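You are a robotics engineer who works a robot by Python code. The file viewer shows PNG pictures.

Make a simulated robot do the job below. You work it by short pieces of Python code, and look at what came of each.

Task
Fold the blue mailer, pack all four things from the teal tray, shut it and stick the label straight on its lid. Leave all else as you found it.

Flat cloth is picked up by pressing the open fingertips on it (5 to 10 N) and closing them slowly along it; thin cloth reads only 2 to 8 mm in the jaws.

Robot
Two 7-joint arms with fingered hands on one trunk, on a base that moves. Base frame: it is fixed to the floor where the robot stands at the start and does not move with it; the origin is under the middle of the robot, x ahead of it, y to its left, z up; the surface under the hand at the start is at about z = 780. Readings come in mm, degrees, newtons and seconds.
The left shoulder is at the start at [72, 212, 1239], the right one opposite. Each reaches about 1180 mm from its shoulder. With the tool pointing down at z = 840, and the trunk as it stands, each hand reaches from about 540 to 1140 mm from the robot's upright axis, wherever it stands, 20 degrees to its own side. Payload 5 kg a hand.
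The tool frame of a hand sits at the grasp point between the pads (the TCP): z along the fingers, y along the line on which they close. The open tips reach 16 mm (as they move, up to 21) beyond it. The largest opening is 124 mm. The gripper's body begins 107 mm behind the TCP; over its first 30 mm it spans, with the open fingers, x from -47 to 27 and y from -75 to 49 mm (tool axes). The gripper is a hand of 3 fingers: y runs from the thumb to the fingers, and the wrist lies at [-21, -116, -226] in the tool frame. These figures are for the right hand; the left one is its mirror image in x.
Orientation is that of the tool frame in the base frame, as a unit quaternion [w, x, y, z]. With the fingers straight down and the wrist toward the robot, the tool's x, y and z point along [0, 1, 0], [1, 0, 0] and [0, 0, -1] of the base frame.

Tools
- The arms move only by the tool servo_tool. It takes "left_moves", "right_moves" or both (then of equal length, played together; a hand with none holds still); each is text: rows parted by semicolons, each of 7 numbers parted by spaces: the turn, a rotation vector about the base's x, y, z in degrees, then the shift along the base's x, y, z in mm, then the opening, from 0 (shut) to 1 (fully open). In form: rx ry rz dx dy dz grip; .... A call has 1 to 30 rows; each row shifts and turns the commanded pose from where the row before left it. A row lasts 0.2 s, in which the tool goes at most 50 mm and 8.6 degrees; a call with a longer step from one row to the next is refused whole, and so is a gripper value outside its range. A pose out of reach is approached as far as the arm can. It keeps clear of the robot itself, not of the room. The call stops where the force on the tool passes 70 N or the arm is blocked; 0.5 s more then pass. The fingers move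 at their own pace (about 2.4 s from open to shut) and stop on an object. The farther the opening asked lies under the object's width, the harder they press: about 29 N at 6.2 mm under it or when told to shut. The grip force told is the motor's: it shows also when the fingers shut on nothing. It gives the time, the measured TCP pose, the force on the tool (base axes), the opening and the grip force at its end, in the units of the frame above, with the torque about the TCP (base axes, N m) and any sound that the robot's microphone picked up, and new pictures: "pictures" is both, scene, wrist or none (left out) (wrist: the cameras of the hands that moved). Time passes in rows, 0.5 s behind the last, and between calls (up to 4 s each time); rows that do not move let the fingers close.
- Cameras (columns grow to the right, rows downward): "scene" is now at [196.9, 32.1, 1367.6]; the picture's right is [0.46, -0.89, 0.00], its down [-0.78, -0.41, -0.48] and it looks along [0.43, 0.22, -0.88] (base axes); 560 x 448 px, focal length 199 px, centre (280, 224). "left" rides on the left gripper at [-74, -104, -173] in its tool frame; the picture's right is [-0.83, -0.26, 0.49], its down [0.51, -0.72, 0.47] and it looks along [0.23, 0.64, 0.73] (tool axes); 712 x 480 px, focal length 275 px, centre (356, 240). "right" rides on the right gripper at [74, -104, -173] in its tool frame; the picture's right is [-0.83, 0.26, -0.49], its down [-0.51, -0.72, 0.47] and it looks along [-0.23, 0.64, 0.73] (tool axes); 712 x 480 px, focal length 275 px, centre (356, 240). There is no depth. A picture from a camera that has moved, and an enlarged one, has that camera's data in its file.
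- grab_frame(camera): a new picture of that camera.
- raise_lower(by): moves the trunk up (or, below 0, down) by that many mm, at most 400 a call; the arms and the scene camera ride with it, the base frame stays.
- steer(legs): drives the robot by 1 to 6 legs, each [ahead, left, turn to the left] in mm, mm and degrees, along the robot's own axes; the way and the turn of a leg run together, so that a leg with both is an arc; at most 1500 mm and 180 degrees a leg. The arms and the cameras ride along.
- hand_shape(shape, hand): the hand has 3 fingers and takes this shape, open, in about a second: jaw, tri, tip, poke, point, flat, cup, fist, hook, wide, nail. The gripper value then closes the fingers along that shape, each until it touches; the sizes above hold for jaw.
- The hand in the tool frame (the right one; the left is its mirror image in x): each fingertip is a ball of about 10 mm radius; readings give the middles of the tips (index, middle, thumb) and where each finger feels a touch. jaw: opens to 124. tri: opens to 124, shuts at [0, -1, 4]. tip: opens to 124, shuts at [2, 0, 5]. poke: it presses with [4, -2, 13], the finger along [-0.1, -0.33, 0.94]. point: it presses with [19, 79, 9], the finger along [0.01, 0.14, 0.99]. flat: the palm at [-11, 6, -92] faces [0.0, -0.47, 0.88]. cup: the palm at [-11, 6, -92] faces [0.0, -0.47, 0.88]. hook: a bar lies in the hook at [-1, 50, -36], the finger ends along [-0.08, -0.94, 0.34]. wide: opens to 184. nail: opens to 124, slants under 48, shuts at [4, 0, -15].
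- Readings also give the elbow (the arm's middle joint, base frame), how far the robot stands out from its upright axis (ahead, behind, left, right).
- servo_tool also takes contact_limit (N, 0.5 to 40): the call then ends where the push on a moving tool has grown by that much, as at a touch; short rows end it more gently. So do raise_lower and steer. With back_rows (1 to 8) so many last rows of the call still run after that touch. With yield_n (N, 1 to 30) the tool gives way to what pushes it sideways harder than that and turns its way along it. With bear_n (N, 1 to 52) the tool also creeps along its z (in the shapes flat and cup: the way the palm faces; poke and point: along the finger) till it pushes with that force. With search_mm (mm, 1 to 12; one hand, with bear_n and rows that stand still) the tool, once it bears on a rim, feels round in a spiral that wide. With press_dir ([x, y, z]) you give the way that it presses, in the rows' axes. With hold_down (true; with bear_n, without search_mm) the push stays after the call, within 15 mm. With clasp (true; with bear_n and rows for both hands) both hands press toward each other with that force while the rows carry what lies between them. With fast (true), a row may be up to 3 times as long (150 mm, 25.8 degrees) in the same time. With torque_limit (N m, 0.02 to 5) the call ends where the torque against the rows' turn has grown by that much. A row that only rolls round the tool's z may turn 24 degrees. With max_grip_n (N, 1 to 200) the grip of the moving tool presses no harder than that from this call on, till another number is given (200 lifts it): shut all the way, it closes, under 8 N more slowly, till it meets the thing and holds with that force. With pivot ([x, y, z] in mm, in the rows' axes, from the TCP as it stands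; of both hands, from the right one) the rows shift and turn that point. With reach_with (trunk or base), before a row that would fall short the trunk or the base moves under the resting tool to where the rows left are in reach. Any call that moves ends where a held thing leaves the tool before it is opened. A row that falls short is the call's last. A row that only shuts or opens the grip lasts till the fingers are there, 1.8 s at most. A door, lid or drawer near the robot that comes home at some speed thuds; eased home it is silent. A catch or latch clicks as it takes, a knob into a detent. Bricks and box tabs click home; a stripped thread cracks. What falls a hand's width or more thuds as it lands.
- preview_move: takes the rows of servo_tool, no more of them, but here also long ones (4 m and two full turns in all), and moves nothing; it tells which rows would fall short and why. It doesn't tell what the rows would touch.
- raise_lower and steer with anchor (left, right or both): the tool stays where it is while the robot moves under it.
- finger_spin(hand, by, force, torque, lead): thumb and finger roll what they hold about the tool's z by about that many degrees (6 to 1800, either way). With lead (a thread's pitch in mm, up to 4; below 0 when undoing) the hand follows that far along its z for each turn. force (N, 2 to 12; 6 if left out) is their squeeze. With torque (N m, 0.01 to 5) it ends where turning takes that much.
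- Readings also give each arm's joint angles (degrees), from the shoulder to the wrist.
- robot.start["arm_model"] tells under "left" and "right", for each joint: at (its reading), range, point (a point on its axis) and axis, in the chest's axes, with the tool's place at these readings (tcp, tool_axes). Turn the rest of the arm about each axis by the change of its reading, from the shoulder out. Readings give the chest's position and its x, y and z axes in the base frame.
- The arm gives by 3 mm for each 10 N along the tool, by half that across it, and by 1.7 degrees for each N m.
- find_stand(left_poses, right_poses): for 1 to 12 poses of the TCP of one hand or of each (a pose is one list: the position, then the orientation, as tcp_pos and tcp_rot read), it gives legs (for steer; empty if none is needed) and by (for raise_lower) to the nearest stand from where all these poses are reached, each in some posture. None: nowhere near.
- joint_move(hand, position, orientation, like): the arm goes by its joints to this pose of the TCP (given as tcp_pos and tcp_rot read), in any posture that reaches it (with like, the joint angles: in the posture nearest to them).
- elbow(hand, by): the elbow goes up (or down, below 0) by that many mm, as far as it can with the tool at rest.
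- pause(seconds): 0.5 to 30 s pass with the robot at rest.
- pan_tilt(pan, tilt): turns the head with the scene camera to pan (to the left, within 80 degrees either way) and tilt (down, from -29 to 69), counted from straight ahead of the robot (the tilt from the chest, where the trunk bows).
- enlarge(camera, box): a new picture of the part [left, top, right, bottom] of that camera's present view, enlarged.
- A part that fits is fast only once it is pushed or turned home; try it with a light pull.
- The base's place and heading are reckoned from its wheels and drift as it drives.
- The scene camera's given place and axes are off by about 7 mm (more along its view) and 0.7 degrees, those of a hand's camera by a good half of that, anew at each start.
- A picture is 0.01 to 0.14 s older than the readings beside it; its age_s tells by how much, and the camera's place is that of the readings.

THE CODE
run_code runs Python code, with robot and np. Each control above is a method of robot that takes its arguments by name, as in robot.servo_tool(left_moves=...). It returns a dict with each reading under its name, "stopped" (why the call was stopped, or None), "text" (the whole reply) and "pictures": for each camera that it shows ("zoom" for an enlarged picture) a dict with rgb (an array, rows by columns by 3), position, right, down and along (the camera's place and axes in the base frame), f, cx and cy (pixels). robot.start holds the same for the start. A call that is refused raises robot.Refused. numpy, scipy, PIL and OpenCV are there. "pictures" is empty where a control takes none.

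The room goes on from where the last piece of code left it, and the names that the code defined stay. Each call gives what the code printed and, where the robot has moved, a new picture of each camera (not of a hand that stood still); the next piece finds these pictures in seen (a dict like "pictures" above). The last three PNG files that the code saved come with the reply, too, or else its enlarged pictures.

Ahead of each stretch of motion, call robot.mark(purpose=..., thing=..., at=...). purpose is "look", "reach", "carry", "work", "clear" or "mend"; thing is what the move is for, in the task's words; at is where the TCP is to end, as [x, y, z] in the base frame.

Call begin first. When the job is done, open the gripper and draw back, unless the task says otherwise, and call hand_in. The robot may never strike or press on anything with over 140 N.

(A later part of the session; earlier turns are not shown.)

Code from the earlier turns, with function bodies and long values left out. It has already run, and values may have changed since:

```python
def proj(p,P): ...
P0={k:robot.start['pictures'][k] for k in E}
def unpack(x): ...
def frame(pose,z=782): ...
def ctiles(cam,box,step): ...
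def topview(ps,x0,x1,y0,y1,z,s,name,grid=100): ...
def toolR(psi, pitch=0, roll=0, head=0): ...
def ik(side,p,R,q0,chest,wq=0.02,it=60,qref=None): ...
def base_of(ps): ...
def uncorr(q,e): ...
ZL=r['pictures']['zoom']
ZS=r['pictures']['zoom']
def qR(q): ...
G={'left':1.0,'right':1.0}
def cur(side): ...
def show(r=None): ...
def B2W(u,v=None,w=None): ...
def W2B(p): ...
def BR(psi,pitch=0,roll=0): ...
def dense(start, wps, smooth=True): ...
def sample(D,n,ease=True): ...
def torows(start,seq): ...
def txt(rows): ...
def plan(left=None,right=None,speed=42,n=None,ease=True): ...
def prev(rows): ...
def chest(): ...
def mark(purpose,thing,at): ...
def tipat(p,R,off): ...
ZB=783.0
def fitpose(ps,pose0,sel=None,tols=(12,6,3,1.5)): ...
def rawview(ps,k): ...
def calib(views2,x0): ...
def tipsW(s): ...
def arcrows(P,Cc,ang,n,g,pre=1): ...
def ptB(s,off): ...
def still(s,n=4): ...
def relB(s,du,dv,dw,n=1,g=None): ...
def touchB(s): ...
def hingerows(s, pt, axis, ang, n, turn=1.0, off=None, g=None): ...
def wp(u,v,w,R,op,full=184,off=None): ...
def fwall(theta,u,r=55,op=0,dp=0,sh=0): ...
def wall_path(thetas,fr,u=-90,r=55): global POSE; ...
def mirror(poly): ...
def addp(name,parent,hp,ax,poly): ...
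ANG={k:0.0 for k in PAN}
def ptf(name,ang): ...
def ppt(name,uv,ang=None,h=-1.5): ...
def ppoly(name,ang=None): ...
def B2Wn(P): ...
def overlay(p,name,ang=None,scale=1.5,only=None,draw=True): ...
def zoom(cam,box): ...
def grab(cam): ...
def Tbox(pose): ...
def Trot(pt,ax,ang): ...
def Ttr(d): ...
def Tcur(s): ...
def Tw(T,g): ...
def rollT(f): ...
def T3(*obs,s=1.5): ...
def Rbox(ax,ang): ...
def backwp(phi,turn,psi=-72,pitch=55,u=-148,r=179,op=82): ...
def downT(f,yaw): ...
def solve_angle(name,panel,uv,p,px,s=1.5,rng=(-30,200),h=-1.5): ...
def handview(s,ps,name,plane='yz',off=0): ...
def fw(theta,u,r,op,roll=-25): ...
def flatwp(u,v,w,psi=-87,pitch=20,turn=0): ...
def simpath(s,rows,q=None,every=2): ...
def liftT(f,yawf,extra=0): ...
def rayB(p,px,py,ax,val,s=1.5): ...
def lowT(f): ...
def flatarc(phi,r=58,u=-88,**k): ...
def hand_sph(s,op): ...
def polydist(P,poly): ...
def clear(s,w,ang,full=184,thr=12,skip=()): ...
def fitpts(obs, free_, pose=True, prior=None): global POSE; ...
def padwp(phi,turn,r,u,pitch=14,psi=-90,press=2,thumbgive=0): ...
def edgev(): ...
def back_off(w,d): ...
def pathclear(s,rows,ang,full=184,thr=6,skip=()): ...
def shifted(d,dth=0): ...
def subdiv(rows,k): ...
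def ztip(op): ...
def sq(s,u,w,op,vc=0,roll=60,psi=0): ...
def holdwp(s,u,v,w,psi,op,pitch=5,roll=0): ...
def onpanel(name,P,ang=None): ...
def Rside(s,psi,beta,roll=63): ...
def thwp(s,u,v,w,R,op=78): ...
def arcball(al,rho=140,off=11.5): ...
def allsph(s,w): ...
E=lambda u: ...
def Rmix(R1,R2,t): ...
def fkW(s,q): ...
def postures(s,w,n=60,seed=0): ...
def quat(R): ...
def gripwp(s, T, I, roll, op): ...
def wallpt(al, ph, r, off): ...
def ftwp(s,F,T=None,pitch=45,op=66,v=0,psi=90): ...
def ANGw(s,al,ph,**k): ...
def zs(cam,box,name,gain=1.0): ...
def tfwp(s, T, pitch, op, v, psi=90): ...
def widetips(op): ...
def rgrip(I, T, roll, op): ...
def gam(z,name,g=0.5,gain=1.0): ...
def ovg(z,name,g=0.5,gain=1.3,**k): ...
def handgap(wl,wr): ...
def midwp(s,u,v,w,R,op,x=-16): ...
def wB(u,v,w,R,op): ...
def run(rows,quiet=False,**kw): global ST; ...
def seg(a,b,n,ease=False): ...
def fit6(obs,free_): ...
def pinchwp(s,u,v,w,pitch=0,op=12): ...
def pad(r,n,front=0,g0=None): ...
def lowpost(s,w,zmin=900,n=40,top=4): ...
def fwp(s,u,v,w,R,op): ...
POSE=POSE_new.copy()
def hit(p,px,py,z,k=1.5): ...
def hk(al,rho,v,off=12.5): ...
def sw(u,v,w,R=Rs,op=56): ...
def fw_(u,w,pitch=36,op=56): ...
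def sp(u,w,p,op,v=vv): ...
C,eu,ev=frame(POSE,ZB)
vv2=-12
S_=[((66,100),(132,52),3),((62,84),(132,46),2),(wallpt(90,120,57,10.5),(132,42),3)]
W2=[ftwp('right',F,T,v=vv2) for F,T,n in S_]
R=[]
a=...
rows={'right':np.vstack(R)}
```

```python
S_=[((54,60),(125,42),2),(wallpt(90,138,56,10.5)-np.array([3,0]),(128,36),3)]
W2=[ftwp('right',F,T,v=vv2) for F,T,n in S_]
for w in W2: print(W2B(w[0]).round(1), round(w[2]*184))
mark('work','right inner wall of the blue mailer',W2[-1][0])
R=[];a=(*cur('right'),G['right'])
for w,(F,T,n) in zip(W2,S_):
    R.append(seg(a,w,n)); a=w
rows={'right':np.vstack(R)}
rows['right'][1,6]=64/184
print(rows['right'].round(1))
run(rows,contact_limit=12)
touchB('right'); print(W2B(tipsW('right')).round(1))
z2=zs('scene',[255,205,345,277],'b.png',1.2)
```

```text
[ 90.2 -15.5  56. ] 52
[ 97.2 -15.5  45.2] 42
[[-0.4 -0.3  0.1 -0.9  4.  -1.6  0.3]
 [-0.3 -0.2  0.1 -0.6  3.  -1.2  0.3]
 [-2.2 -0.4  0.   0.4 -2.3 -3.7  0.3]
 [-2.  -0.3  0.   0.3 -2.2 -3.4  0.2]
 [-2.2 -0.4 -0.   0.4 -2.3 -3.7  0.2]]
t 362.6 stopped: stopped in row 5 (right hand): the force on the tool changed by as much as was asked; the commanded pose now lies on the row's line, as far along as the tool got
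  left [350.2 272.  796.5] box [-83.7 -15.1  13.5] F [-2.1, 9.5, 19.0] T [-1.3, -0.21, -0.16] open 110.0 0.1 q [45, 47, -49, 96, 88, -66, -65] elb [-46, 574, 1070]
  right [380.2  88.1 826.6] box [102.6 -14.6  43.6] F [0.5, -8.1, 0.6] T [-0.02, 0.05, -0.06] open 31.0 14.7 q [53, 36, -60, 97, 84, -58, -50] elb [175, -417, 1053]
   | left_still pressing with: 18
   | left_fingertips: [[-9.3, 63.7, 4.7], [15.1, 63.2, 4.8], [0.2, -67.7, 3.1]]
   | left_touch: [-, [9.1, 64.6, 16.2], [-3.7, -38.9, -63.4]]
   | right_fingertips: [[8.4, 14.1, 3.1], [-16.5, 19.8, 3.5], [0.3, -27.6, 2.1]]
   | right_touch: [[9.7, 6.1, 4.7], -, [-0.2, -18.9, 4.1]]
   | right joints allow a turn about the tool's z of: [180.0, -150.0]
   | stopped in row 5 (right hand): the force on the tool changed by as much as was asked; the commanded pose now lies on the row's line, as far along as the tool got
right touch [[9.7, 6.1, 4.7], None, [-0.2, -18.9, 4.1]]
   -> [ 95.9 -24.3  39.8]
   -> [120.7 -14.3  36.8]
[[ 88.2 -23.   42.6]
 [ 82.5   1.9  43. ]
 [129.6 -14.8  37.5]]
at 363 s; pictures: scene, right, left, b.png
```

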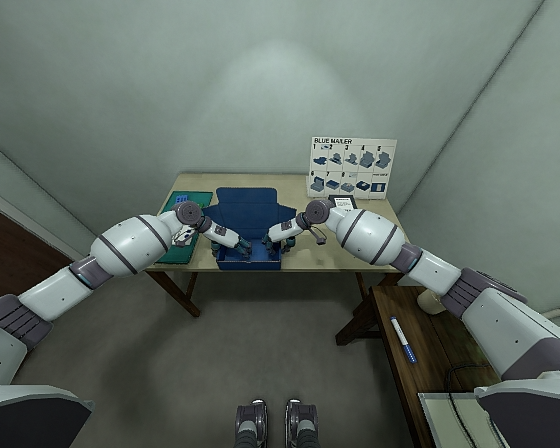

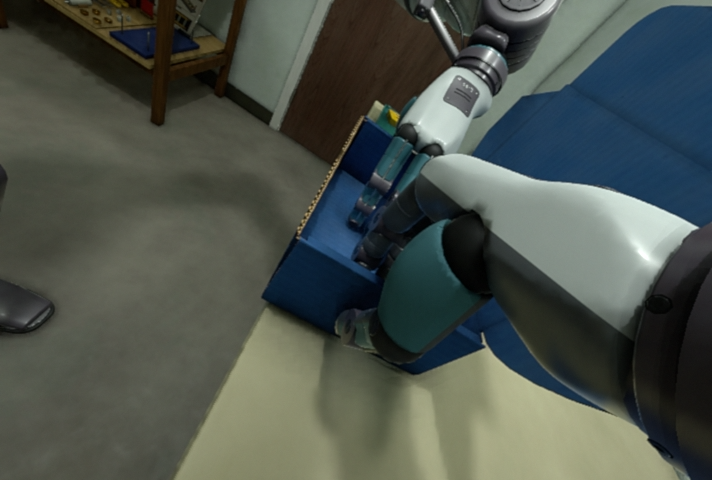

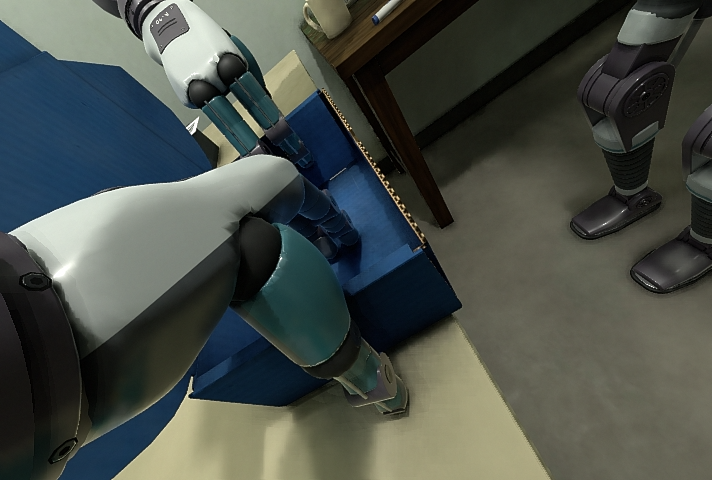

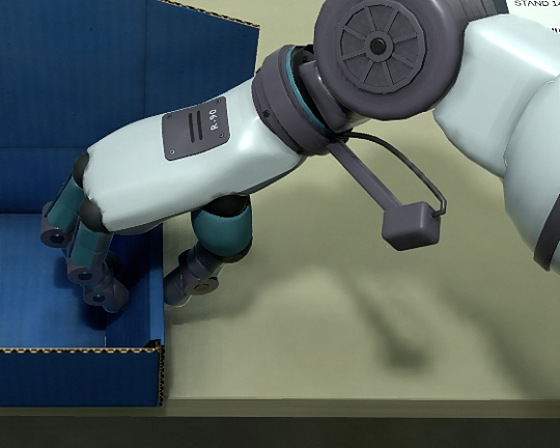

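```python
C,eu,ev=frame(POSE,ZB); POSE[:2]-=1.5*eu[:2]
W2=[pinchwp('right',109.5,-14,32,3,19),pinchwp('right',115.5,-14,25,0,5)]
mark('work','right inner wall of the blue mailer',W2[-1][0])
R=[];a=(*cur('right'),G['right'])
for w,n in zip(W2,[2,3]):
    R.append(seg(a,w,n)); a=w
rows={'right':np.vstack(R+[np.array([[0,0,0,0,0,0,2/184]]*2)])}
rows['right'][:2,6]=[26/184,19/184]
print(rows['right'].round(1))
run(rows)
touchB('right'); print(W2B(tipsW('right')).round(1))
z2=zs('scene',[255,205,345,277],'b.png',1.2)
```

```text
[[-2.6 -0.4 -0.1  0.7 -2.7 -3.7  0.1]
 [-2.7 -0.4 -0.1  0.7 -2.8 -3.9  0.1]
 [-1.  -0.2 -0.   0.3 -2.  -2.4  0.1]
 [-0.9 -0.1  0.   0.3 -1.8 -2.2  0.1]
 [-1.  -0.2  0.   0.3 -2.  -2.4  0. ]
 [ 0.   0.   0.   0.   0.   0.   0. ]
 [ 0.   0.   0.   0.   0.   0.   0. ]]
t 364.6 stopped: None
  left [349.3 273.5 796.6] box [-83.8 -15.8  13.6] F [0.7, 6.7, 17.9] T [-1.16, -0.25, 0.08] open 109.4 0.1 q [45, 47, -50, 96, 88, -66, -65] elb [-46, 574, 1070]
  right [381.1  85.3 822.3] box [107.  -14.1  39.3] F [-1.8, 7.9, 20.9] T [0.33, 0.08, -0.08] open 20.4 29.2 q [56, 35, -63, 98, 78, -61, -44] elb [189, -406, 1061]
   | left_mean force: [0.46, 6.88, 18.75]
   | left_still pressing with: 18
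   | left_fingertips: [[-9.3, 63.7, 4.7], [16.4, 63.4, 5.1], [0.2, -67.7, 3.1]]
   | left_touch: [-, [10.2, 64.4, 15.7], [-3.9, -38.5, -63.1]]
   | right_mean force: [-1.26, 7.61, 20.21]
   | right_fingertips: [[9.6, 15.2, 4.4], [-14.6, 14.8, 3.1], [1.5, -21.6, 2.0]]
   | right_touch: [[8.9, 9.3, 5.7], [-15.0, 8.9, 7.2], [1.6, -14.5, 3.2]]
   | right joints allow a turn about the tool's z of: [180.0, -160.0]
right touch [[8.9, 9.3, 5.7], [-15.0, 8.9, 7.2], [1.6, -14.5, 3.2]]
   -> [ 97.6 -23.   33.8]
   -> [98.   0.9 32.3]
   -> [121.5 -15.7  35.8]
[[ 91.7 -23.7  35.2]
 [ 92.2   0.5  36.5]
 [128.6 -15.7  36.9]]
at 365 s; pictures: scene, right, b.png
```

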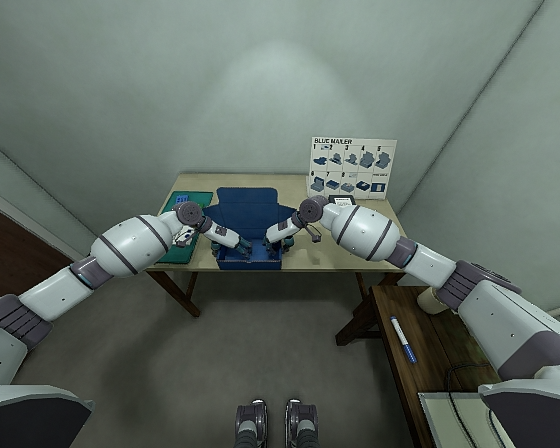

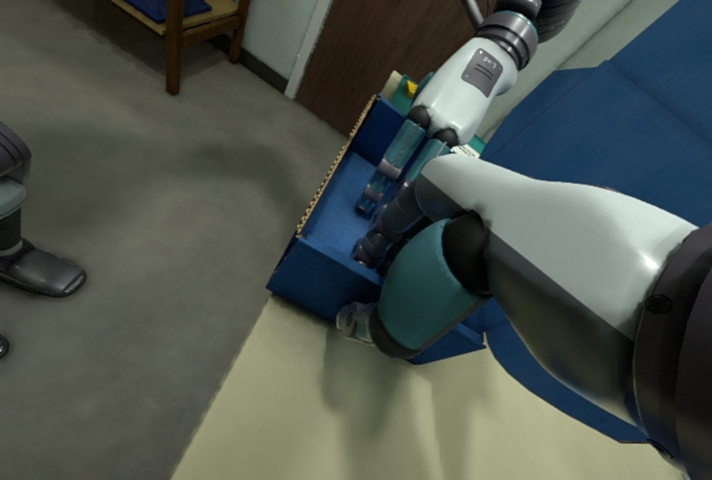

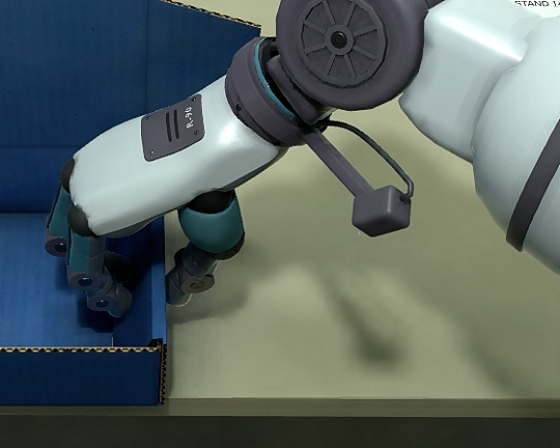

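```python
mark('work','right inner wall of the blue mailer',cur('right')[0])
rows={'right':np.vstack([relB('right',0,0,15,3),np.array([[0,0,0,0,0,0,2/184]]*2)])}
run(rows)
touchB('right'); print(W2B(tipsW('right')).round(1))
z2=zs('scene',[255,225,315,273],'b.png',1.4)
p=grab('left'); z=zoom('left',[260,60,420,220]); gam(z,'c.png',0.6,1.2)
```

```text
t 366.1 stopped: None
  left [350.  270.7 797.2] box [-81.  -15.5  14.2] F [-2.2, 1.8, 16.8] T [-1.17, -0.26, -0.1] open 111.1 0.1 q [45, 47, -50, 96, 88, -66, -65] elb [-45, 570, 1068]
  right [381.7  78.1 826.1] box [114.2 -14.7  43.1] F [1.6, -1.4, -0.8] T [0.18, 0.04, -0.1] open 18.2 29.3 q [56, 35, -63, 98, 78, -62, -43] elb [186, -409, 1064]
   | left_mean force: [-1.34, 3.13, 17.09]
   | left_still pressing with: 18
   | left_fingertips: [[-9.3, 63.7, 4.7], [16.2, 67.1, 3.7], [0.2, -65.1, 3.5]]
   | left_touch: [-, [9.4, 69.8, 15.3], -]
   | right_mean force: [0.85, -1.18, -0.97]
   | right_fingertips: [[8.2, 13.0, 4.6], [-15.0, 14.1, 3.2], [0.5, -23.2, 2.9]]
   | right_touch: [[9.5, 6.8, 5.0], [-15.1, 6.7, 4.7], [1.0, -15.3, 3.4]]
   | right joints allow a turn about the tool's z of: [180.0, -160.0]
right touch [[9.5, 6.8, 5.0], [-15.1, 6.7, 4.7], [1.0, -15.3, 3.4]]
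   -> [107.3 -24.1  38.2]
   -> [107.5   0.5  38.4]
   -> [129.5 -15.7  39.5]
[[101.1 -22.8  38.7]
 [100.2   0.4  40. ]
 [137.4 -15.3  39.9]]
at 366 s; pictures: scene, right, b.png, c.png
```

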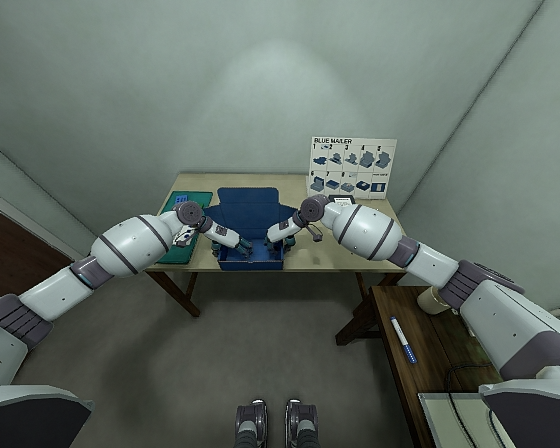

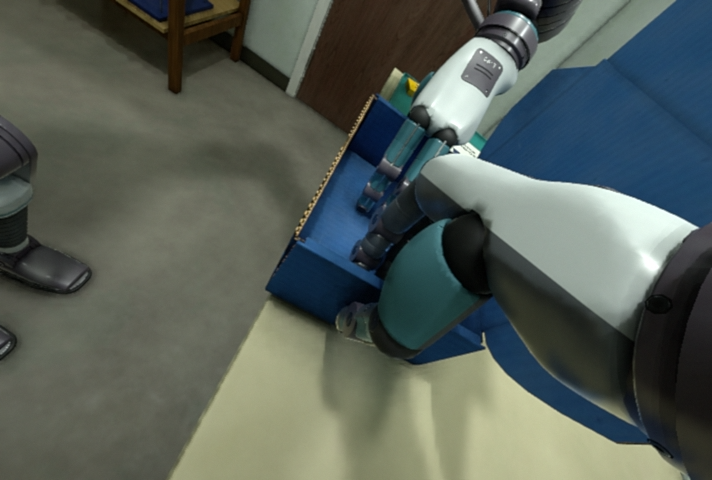

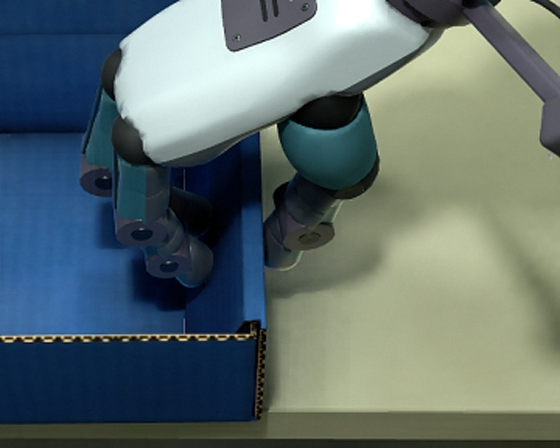

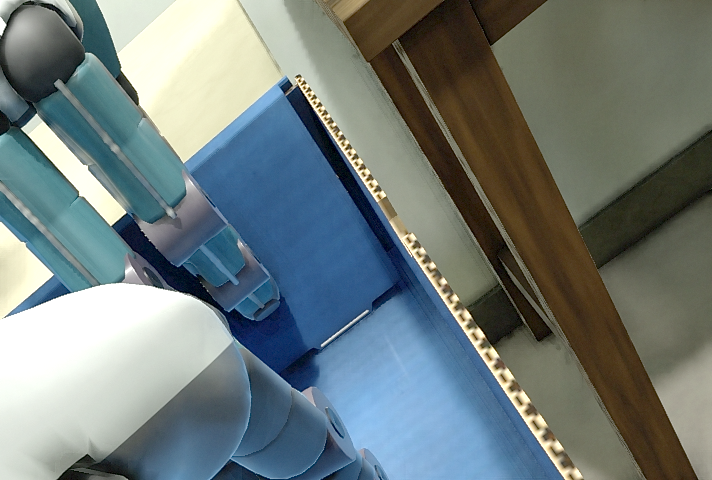

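```python
za=zoom('left',[315,110,395,164]); ovg(za,'a.png',0.6,1.2,draw=False)
zb=zoom('left',[295,60,375,114]); ovg(zb,'b.png',0.6,1.2,draw=False)
zc=zoom('scene',[262,247,295,273]); ovg(zc,'c.png',0.55,1.3,draw=False)
```

```text
at 366 s; pictures: a.png, b.png, c.png
```

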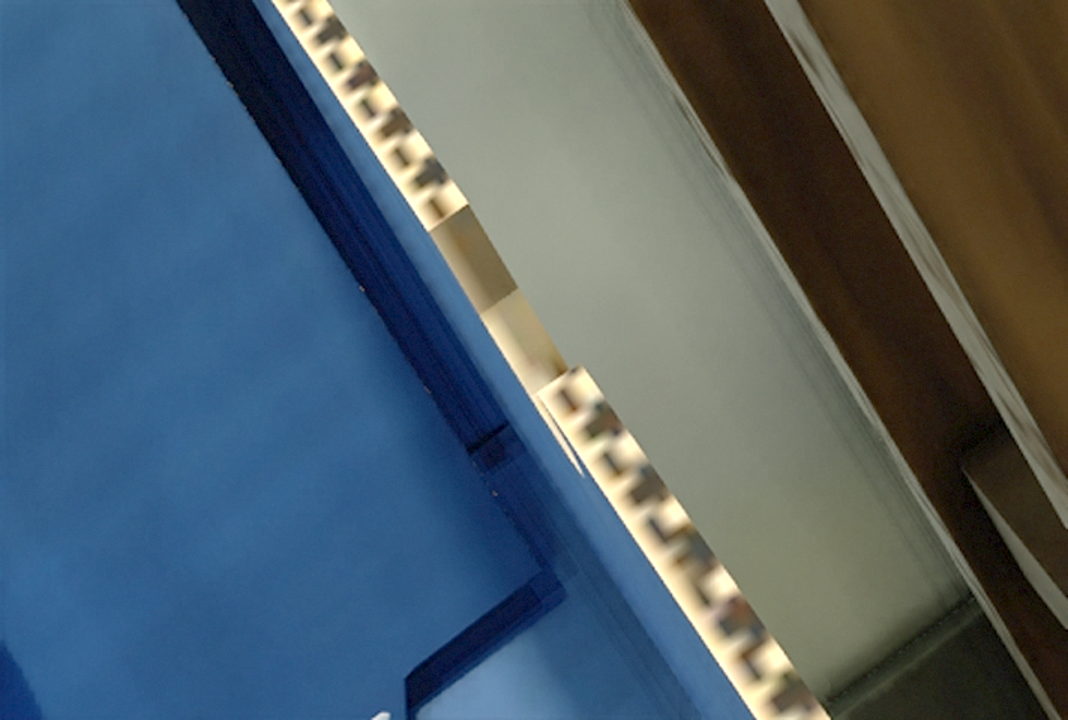

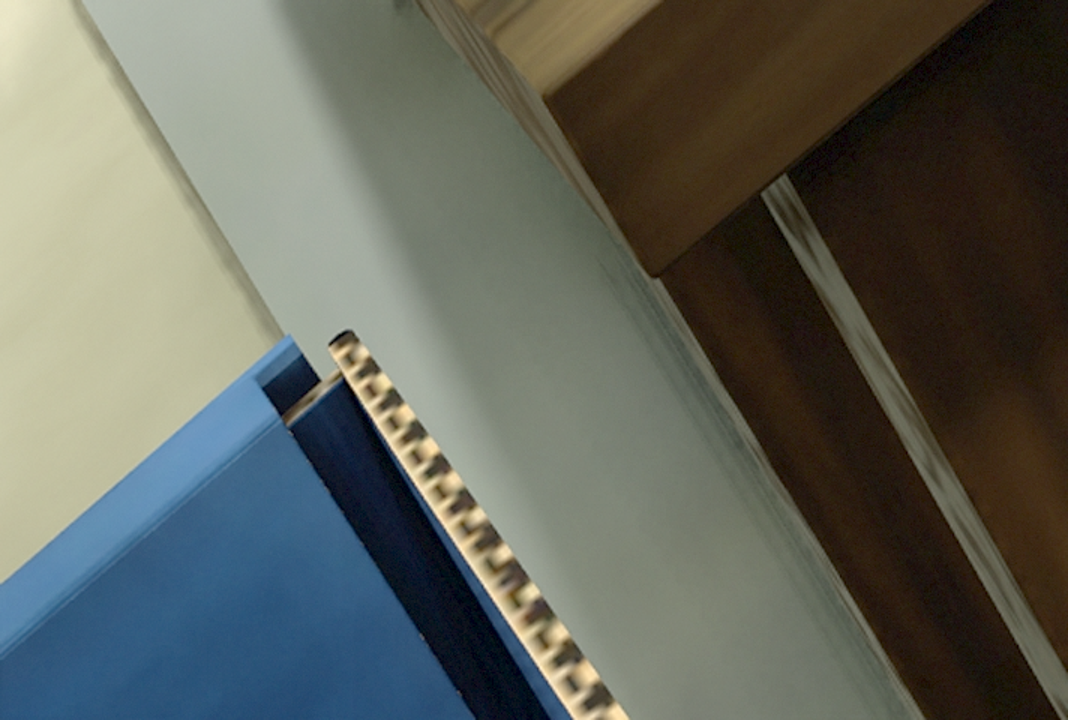

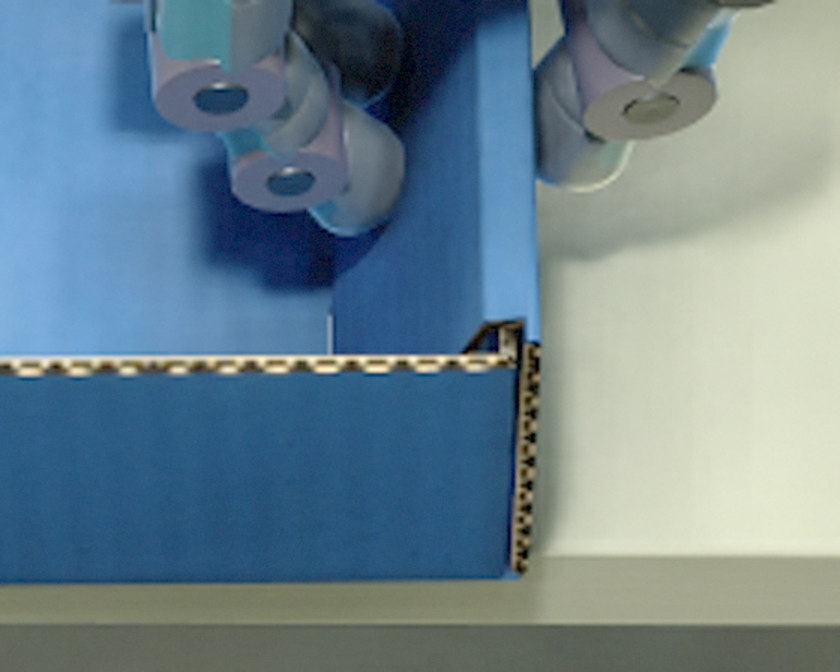

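```python
C,eu,ev=frame(POSE,ZB); POSE[:2]+=7*eu[:2]
p,R=cur('right'); c=p+R@np.array([0,-4,4]); print(W2B(c))
R2=BR(90,11); w=(c+3*eu+np.array([0,0,1])-R2@np.array([0,-4,4]),R2,0)
mark('work','right inner wall of the blue mailer',w[0])
rows={'right':np.vstack([seg((p,R,G['right']),w,4),np.zeros((2,7))])}; rows['right'][:,6]=0
print(rows['right'].round(1))
run(rows)
touchB('right'); print(W2B(tipsW('right')).round(1))
z2=zs('scene',[255,225,315,273],'b.png',1.4)
z=zoom('left',[260,60,420,220]); gam(z,'c.png',0.6,1.2)
```

```text
[111.17757323 -14.68453024  39.05123093]
[[ 2.5  0.4  0.1  0.1 -0.9  0.4  0. ]
 [ 2.5  0.4  0.1  0.1 -0.9  0.4  0. ]
 [ 2.5  0.4  0.1  0.1 -0.9  0.4  0. ]
 [ 2.5  0.4  0.1  0.1 -0.9  0.4  0. ]
 [ 0.   0.   0.   0.   0.   0.   0. ]
 [ 0.   0.   0.   0.   0.   0.   0. ]]
t 367.4 stopped: None
  left [350.1 268.2 796.1] box [-85.5 -15.8  13.1] F [-1.9, -0.9, 17.9] T [-1.19, -0.28, -0.12] open 110.7 0.1 q [45, 47, -50, 96, 88, -66, -65] elb [-45, 570, 1068]
  right [382.4  75.6 827.9] box [109.8 -14.4  44.9] F [-0.3, -0.1, -1.8] T [-0.01, 0.01, 0.03] open 14.3 28.7 q [52, 37, -59, 97, 87, -57, -54] elb [163, -427, 1051]
   | left_mean force: [-1.7, -1.32, 17.84]
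   | left_still pressing with: 18
   | left_fingertips: [[-9.3, 63.7, 4.7], [16.2, 66.3, 5.3], [0.2, -65.1, 3.5]]
   | left_touch: [-, [10.1, 68.1, 16.4], -]
   | right_mean force: [0.65, 0.16, -2.5]
   | right_fingertips: [[7.4, 13.7, 5.1], [-15.1, 14.1, 4.2], [0.1, -21.4, 2.7]]
   | right_touch: [[8.4, 6.9, 5.4], [-15.5, 6.7, 3.9], [-0.2, -14.2, 4.0]]
   | right joints allow a turn about the tool's z of: [180.0, -150.0]
right touch [[8.4, 6.9, 5.4], [-15.5, 6.7, 3.9], [-0.2, -14.2, 4.0]]
   -> [102.1 -22.8  40.8]
   -> [102.4   1.1  42.3]
   -> [123.1 -14.   38.4]
[[ 95.5 -21.9  42.3]
 [ 95.1   0.6  43.3]
 [130.4 -14.3  38.4]]
at 367 s; pictures: scene, right, b.png, c.png
```

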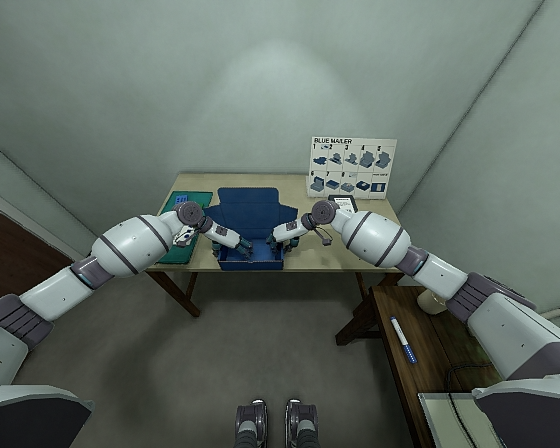

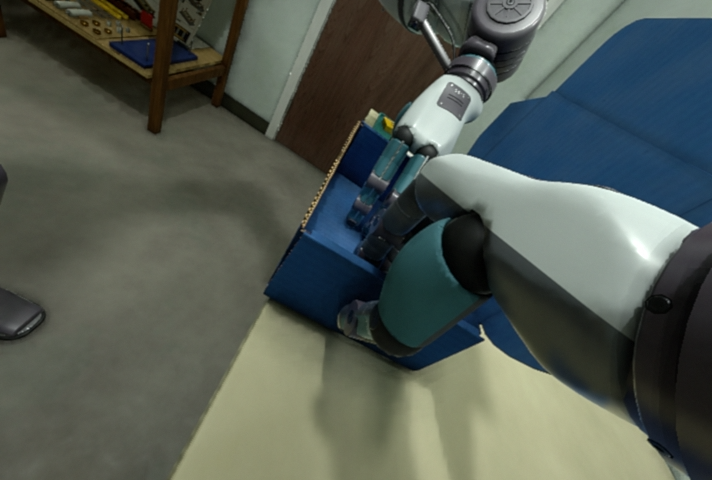

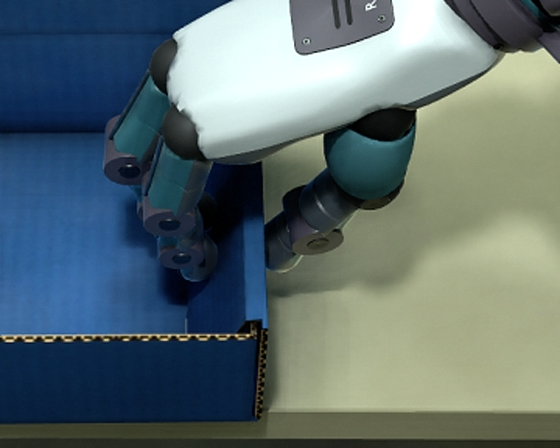

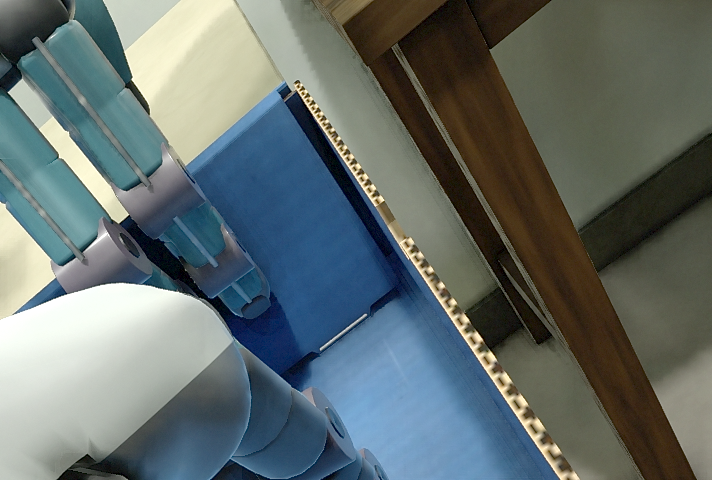

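```python
za=zoom('left',[315,140,375,180]); ovg(za,'a.png',0.6,1.2,draw=False)
zb=zoom('right',[275,205,335,245]); ovg(zb,'b.png',0.55,1.3,draw=False)
zc=zoom('scene',[262,247,295,273]); ovg(zc,'c.png',0.55,1.3,draw=False)
```

```text
at 367 s; pictures: a.png, b.png, c.png
```

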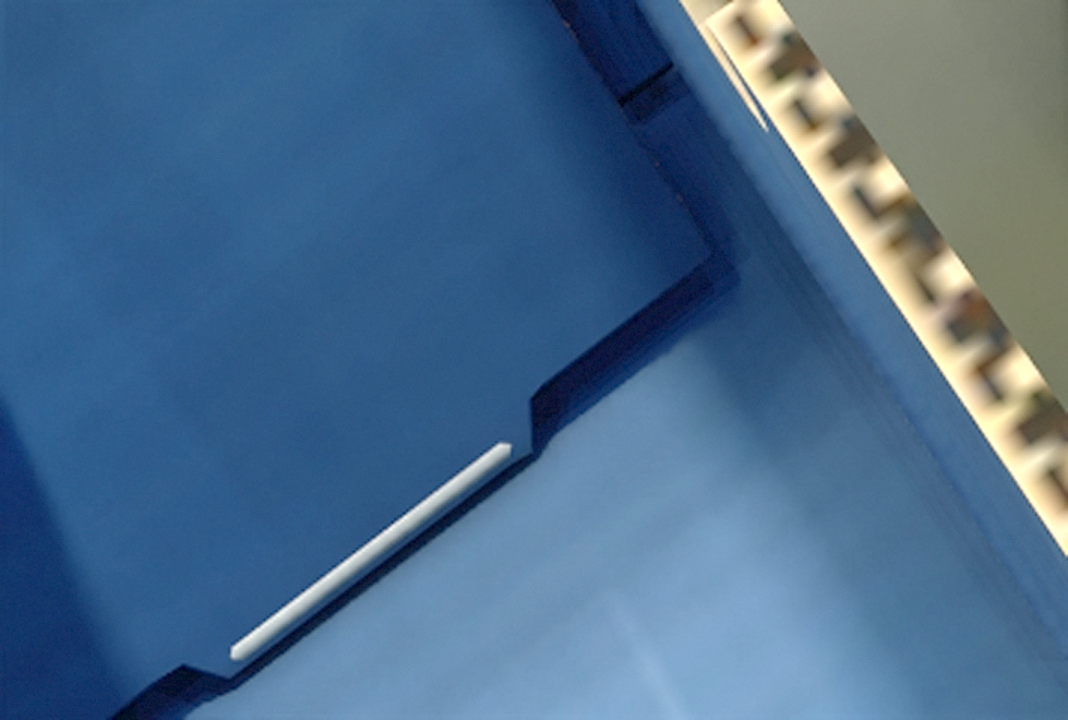

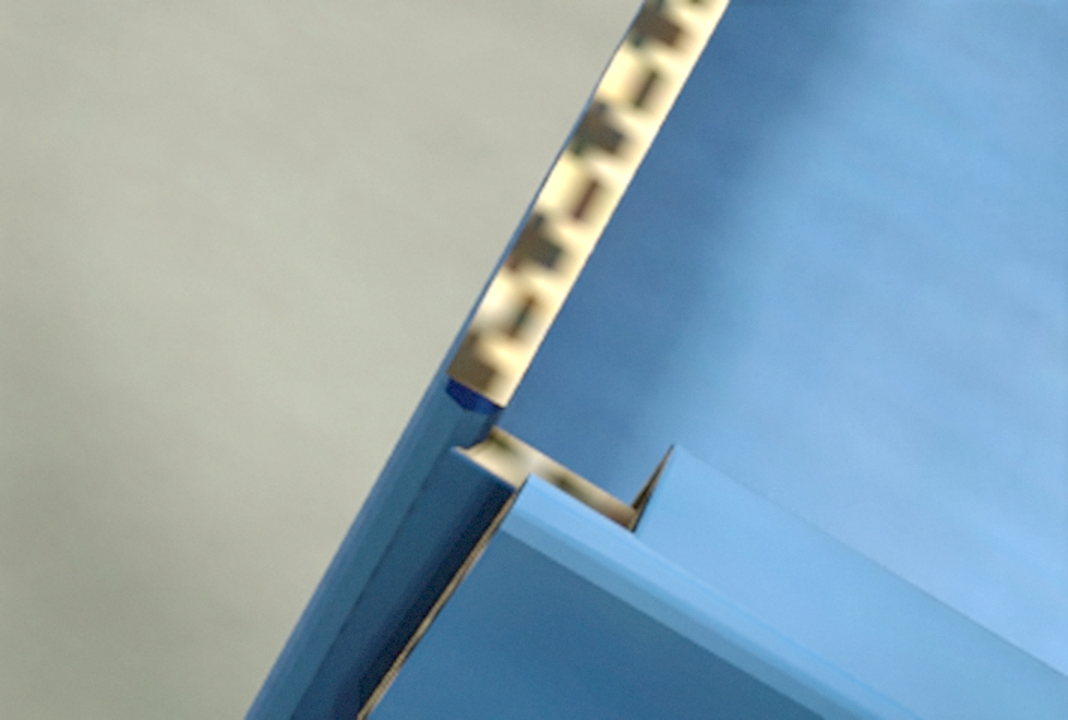

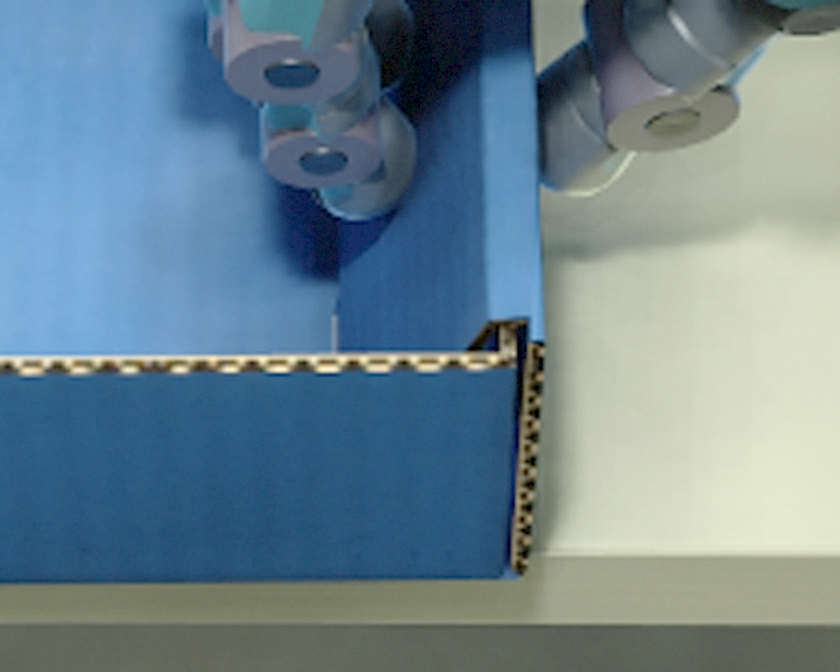

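```python
C,eu,ev=frame(POSE,ZB); POSE[:2]+=1*eu[:2]
w1=pinchwp('right',105.5,-13,16,5,31); w2=pinchwp('right',114.5,-13,17,5,0)
mark('mend','right inner wall of the blue mailer',w2[0])
a=(*cur('right'),G['right'])
r0=np.array([[0,0,0,0,0,0,24/184]]); r1=seg(a,w1,3); r1[:,6]=np.array([28,31,31])/184
r2=seg(w1,w2,5); r2[:,6]=0
rows={'right':np.vstack([r0,r1,r2,np.zeros((2,7))])}
print(rows['right'].round(1))
run(rows)
touchB('right'); print(W2B(tipsW('right')).round(1))
z2=zs('scene',[255,225,315,273],'b.png',1.4)
z=zoom('left',[260,60,420,220]); gam(z,'c.png',0.6,1.2)
```

```text
[[ 0.   0.   0.   0.   0.   0.   0.1]
 [-1.8 -0.2 -0.2  0.3  1.  -8.3  0.2]
 [-1.8 -0.2 -0.2  0.3  1.  -8.3  0.2]
 [-1.8 -0.2 -0.2  0.3  1.  -8.3  0.2]
 [ 0.   0.   0.   0.3 -1.8  0.2  0. ]
 [ 0.   0.   0.   0.3 -1.8  0.2  0. ]
 [ 0.   0.   0.   0.3 -1.7  0.2  0. ]
 [ 0.   0.   0.   0.3 -1.8  0.2  0. ]
 [ 0.   0.   0.   0.3 -1.8  0.2  0. ]
 [ 0.   0.   0.   0.   0.   0.   0. ]
 [ 0.   0.   0.   0.   0.   0.   0. ]]
SOUND heard click, click
t 370.7 stopped: None
  left [351.3 267.5 796.1] box [-85.6 -14.7  13.1] F [0.4, -2.5, 16.6] T [-1.22, -0.34, -0.01] open 109.0 0.0 q [45, 47, -50, 96, 88, -66, -65] elb [-45, 570, 1068]
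  right [384.9  67.7 802.7] box [117.  -13.1  19.7] F [-0.2, -2.2, -0.5] T [0.03, 0.01, -0.02] open 16.0 28.5 q [53, 36, -61, 96, 82, -58, -50] elb [170, -420, 1053]
   | left_mean force: [0.34, -2.13, 17.42]
   | left_still pressing with: 18
   | left_fingertips: [[-9.3, 63.7, 4.7], [15.8, 62.6, 4.8], [0.2, -65.3, 2.6]]
   | left_touch: [-, [9.7, 64.8, 16.3], [-3.9, -37.7, -64.0]]
   | right_mean force: [0.06, -1.63, -0.03]
   | right_fingertips: [[8.4, 13.7, 3.3], [-15.8, 15.2, 3.1], [-0.4, -9.7, 0.8]]
   | right_touch: [[7.4, 8.9, 3.6], [-15.0, 7.8, 2.2], [-0.7, -1.9, 1.3]]
   | right joints allow a turn about the tool's z of: [180.0, -150.0]
   | heard: click, click
right touch [[7.4, 8.9, 3.6], [-15.0, 7.8, 2.2], [-0.7, -1.9, 1.3]]
   -> [107.8 -20.5  16.9]
   -> [109.    1.9  18.1]
   -> [118.8 -12.4  18.2]
[[103.1 -21.5  17.6]
 [101.6   2.7  17.9]
 [126.6 -12.7  18.1]]
at 371 s; pictures: scene, right, b.png, c.png
```

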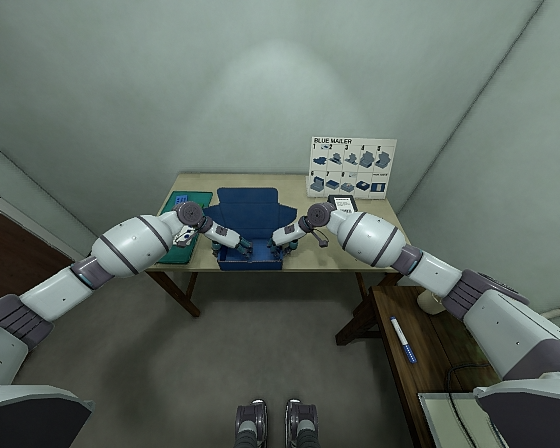

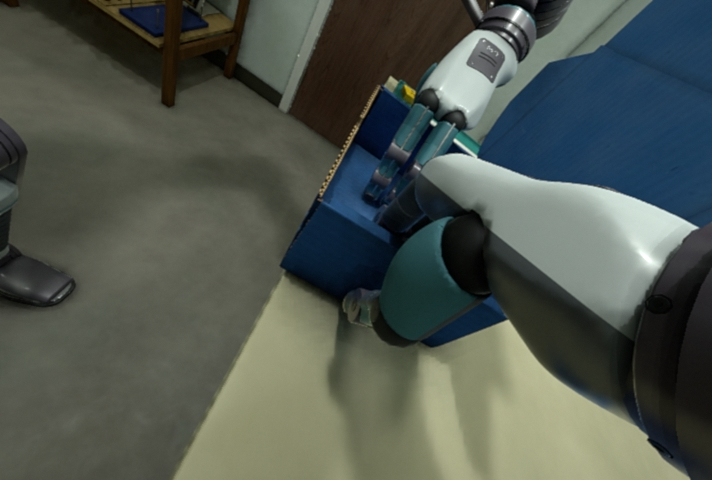

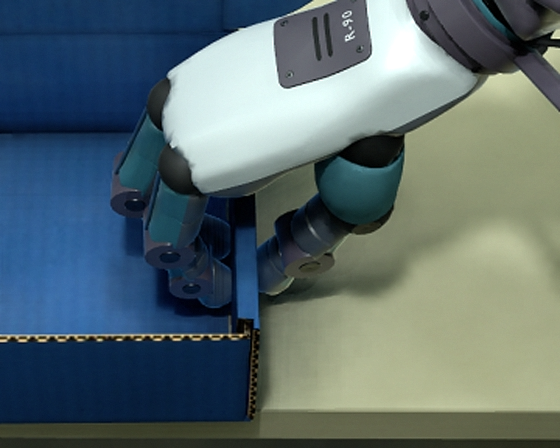

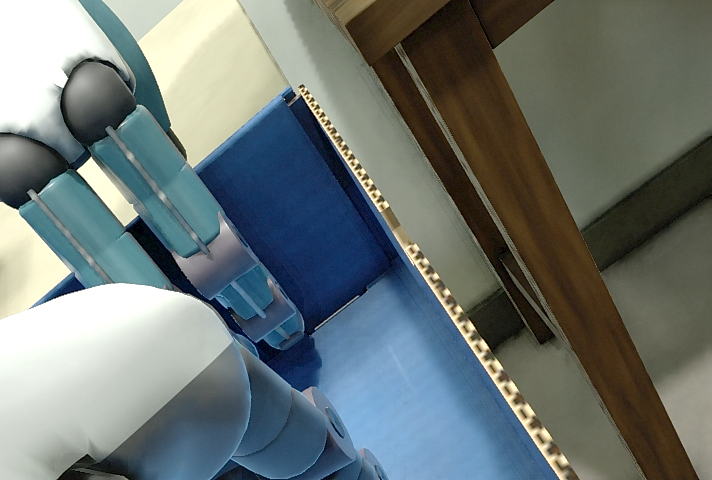

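```python
ANG.update(oR=90,sR=90,iR=90,eFR=90,eBR=90)
z1=zoom('scene',[185,170,365,314]); ovg(z1,'a.png',0.7,1.2,draw=False)
z2=zoom('scene',[135,185,235,275]); ovg(z2,'b.png',0.8,1.1,draw=False)
for m in robot.start['arm_model']['right']['joints'] if 'joints' in robot.start['arm_model']['right'] else [robot.start['arm_model']['right']]: print(m)
```

```text
{'at': [51.52, 13.46, -15.0, 119.29, 9.62, -103.23, 20.04], 'range': [[-66.0, 170.0], [-23.0, 147.0], [-147.0, 147.0], [2.0, 144.0], [-164.0, 164.0], [-115.0, 115.0], [-172.0, 172.0]], 'point': [[20.0, -128.0, 0.0], [20.0, -211.7, 0.0], [129.3, -245.1, -86.9], [407.5, -314.0, -263.7], [470.0, -269.8, -139.6], [527.9, -169.7, 137.5], [577.4, -169.7, 113.5]], 'axis': [[0.0, -1.0, 0.0], [-0.6222, 0.0, -0.7828], [0.7613, -0.2327, -0.6052], [-0.0149, -0.9394, 0.3425], [0.1929, 0.3334, 0.9229], [0.1493, -0.9395, 0.3082], [0.8999, -0.0001, -0.4361]], 'slides': [False, False, False, False, False, False, False], 'tcp': [733.8, -148.3, -10.3], 'tool_axes': [[0.0002, 1.0, 0.0001], [0.8899, -0.0002, 0.4563], [0.4563, 0.0, -0.8899]]}
at 371 s; pictures: a.png, b.png
```

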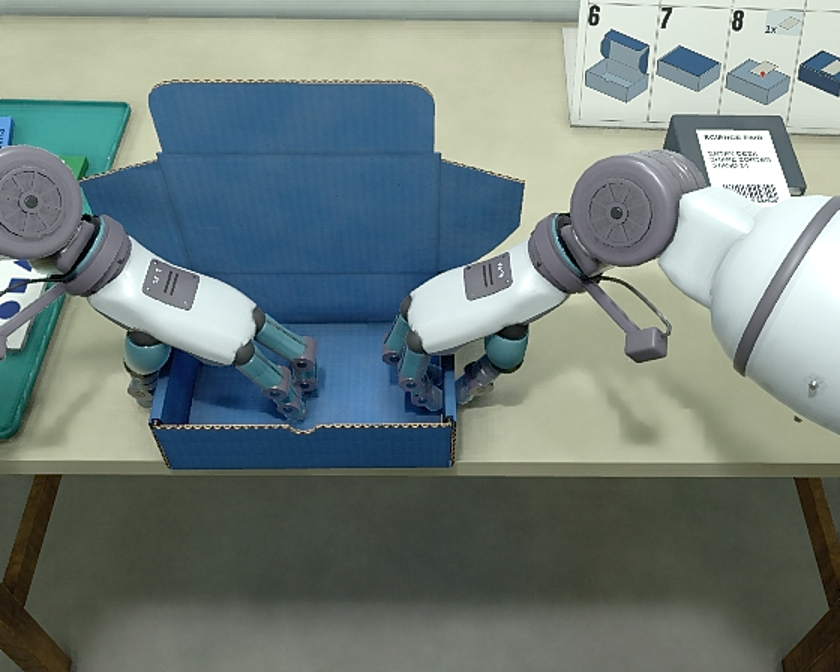

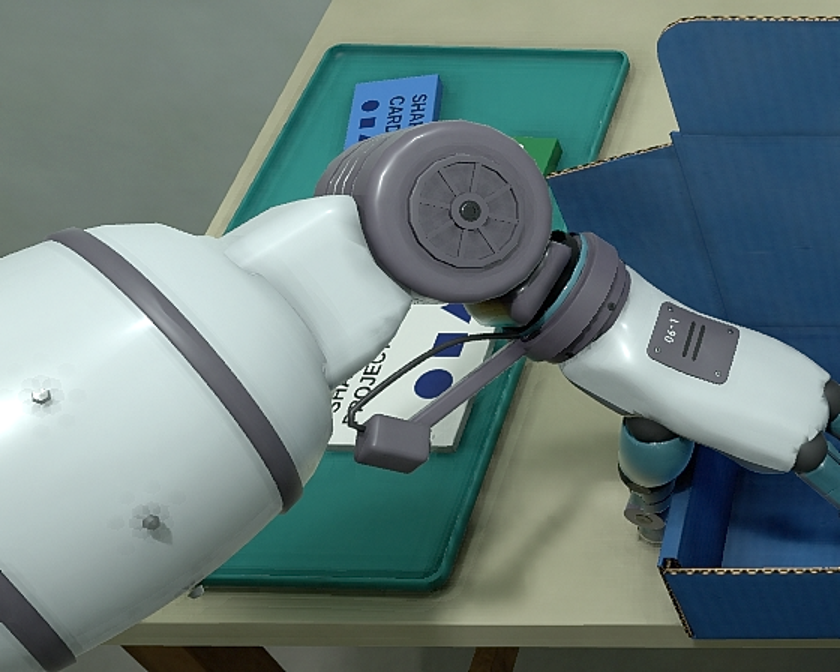

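```python
obs=[(z1,151,426,'F',(-117.3,-153.8)),(z1,170,468,'F',(-117.3,-76.3)),(z1,452,424,'F',(117.3,-153.8)),(z1,450,467,'F',(117.3,-76.3)),(z1,304,431,'F',(0,-143)),(z1,524,181,'fR',(177.6,272)),(z1,440,152,'lid',(109.5,303)),(z1,157,153,'lid',(-109.5,303))]
fitpts(obs,['F','B'])
def walk(o,name,d=0):
    if isinstance(o,dict):
        if 'rgb' in o and 'position' in o: yield name,o
        elif d<3:
            for k,v in o.items():
                if isinstance(v,(dict,list,tuple)): yield from walk(v,name+'['+repr(k)+']',d+1)
    elif isinstance(o,(list,tuple)) and d<3 and len(o)<50:
        for i,v in enumerate(o):
            if isinstance(v,(dict,list,tuple)): yield from walk(v,name+'[%d]'%i,d+1)
seenid=set()
for k,v in list(globals().items())+[('robot.start',robot.start)]:
    if k.startswith('__'): continue
    for n,p in walk(v,k):
        if id(p) in seenid: continue
        seenid.add(id(p))
        X=np.array([450,560,785.]); d=(X-p['position'])@p['along']
        if d<=0: continue
        uv=proj(p,X); h,w=p['rgb'].shape[:2]
        if 0<uv[0]<w and 0<uv[1]<h: print(n,np.round(p['position']),uv.round(),'px/mm %.2f'%(p['f']/d))
```

```text
pose [377.9 190.4   9. ] {'F': 87.8, 'B': 90.1} res [1.7 3.4 1.7 1.9 0.5 0.4 0.6 0.4]
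seen['scene'] [ -48.   21. 1508.] [181. 230.] px/mm 0.22
seen['right'] [332. -63. 966.] [457. 148.] px/mm 0.47
P0['scene'] [ 197.   32. 1368.] [185. 189.] px/mm 0.27
P0['left'] [ 401.  336. 1111.] [323. 438.] px/mm 0.85
TA[0] [ 192.   30. 1370.] [339. 434.] px/mm 1.26
TA[4] [ 192.   30. 1370.] [339.  33.] px/mm 1.26
pz [ -57.   27. 1510.] [297. 223.] px/mm 1.08
ZL [ 155.  391. 1211.] [301. 270.] px/mm 1.28
ZS [ -44.   23. 1506.] [282. 239.] px/mm 1.14
z2 [ -56.   25. 1510.] [246. 224.] px/mm 1.08
pr [ 343. -154.  952.] [417. 163.] px/mm 0.39
at 371 s; pictures: none, as the robot has not moved
```

```python
ovg(ZL,'a.png',0.9,1.0,draw=False); ovg(ZS,'b.png',0.9,1.0,draw=False); ovg(P0['left'],'c.png',0.9,1.0,draw=False)
```

```text
at 371 s; pictures: a.png, b.png, c.png
```

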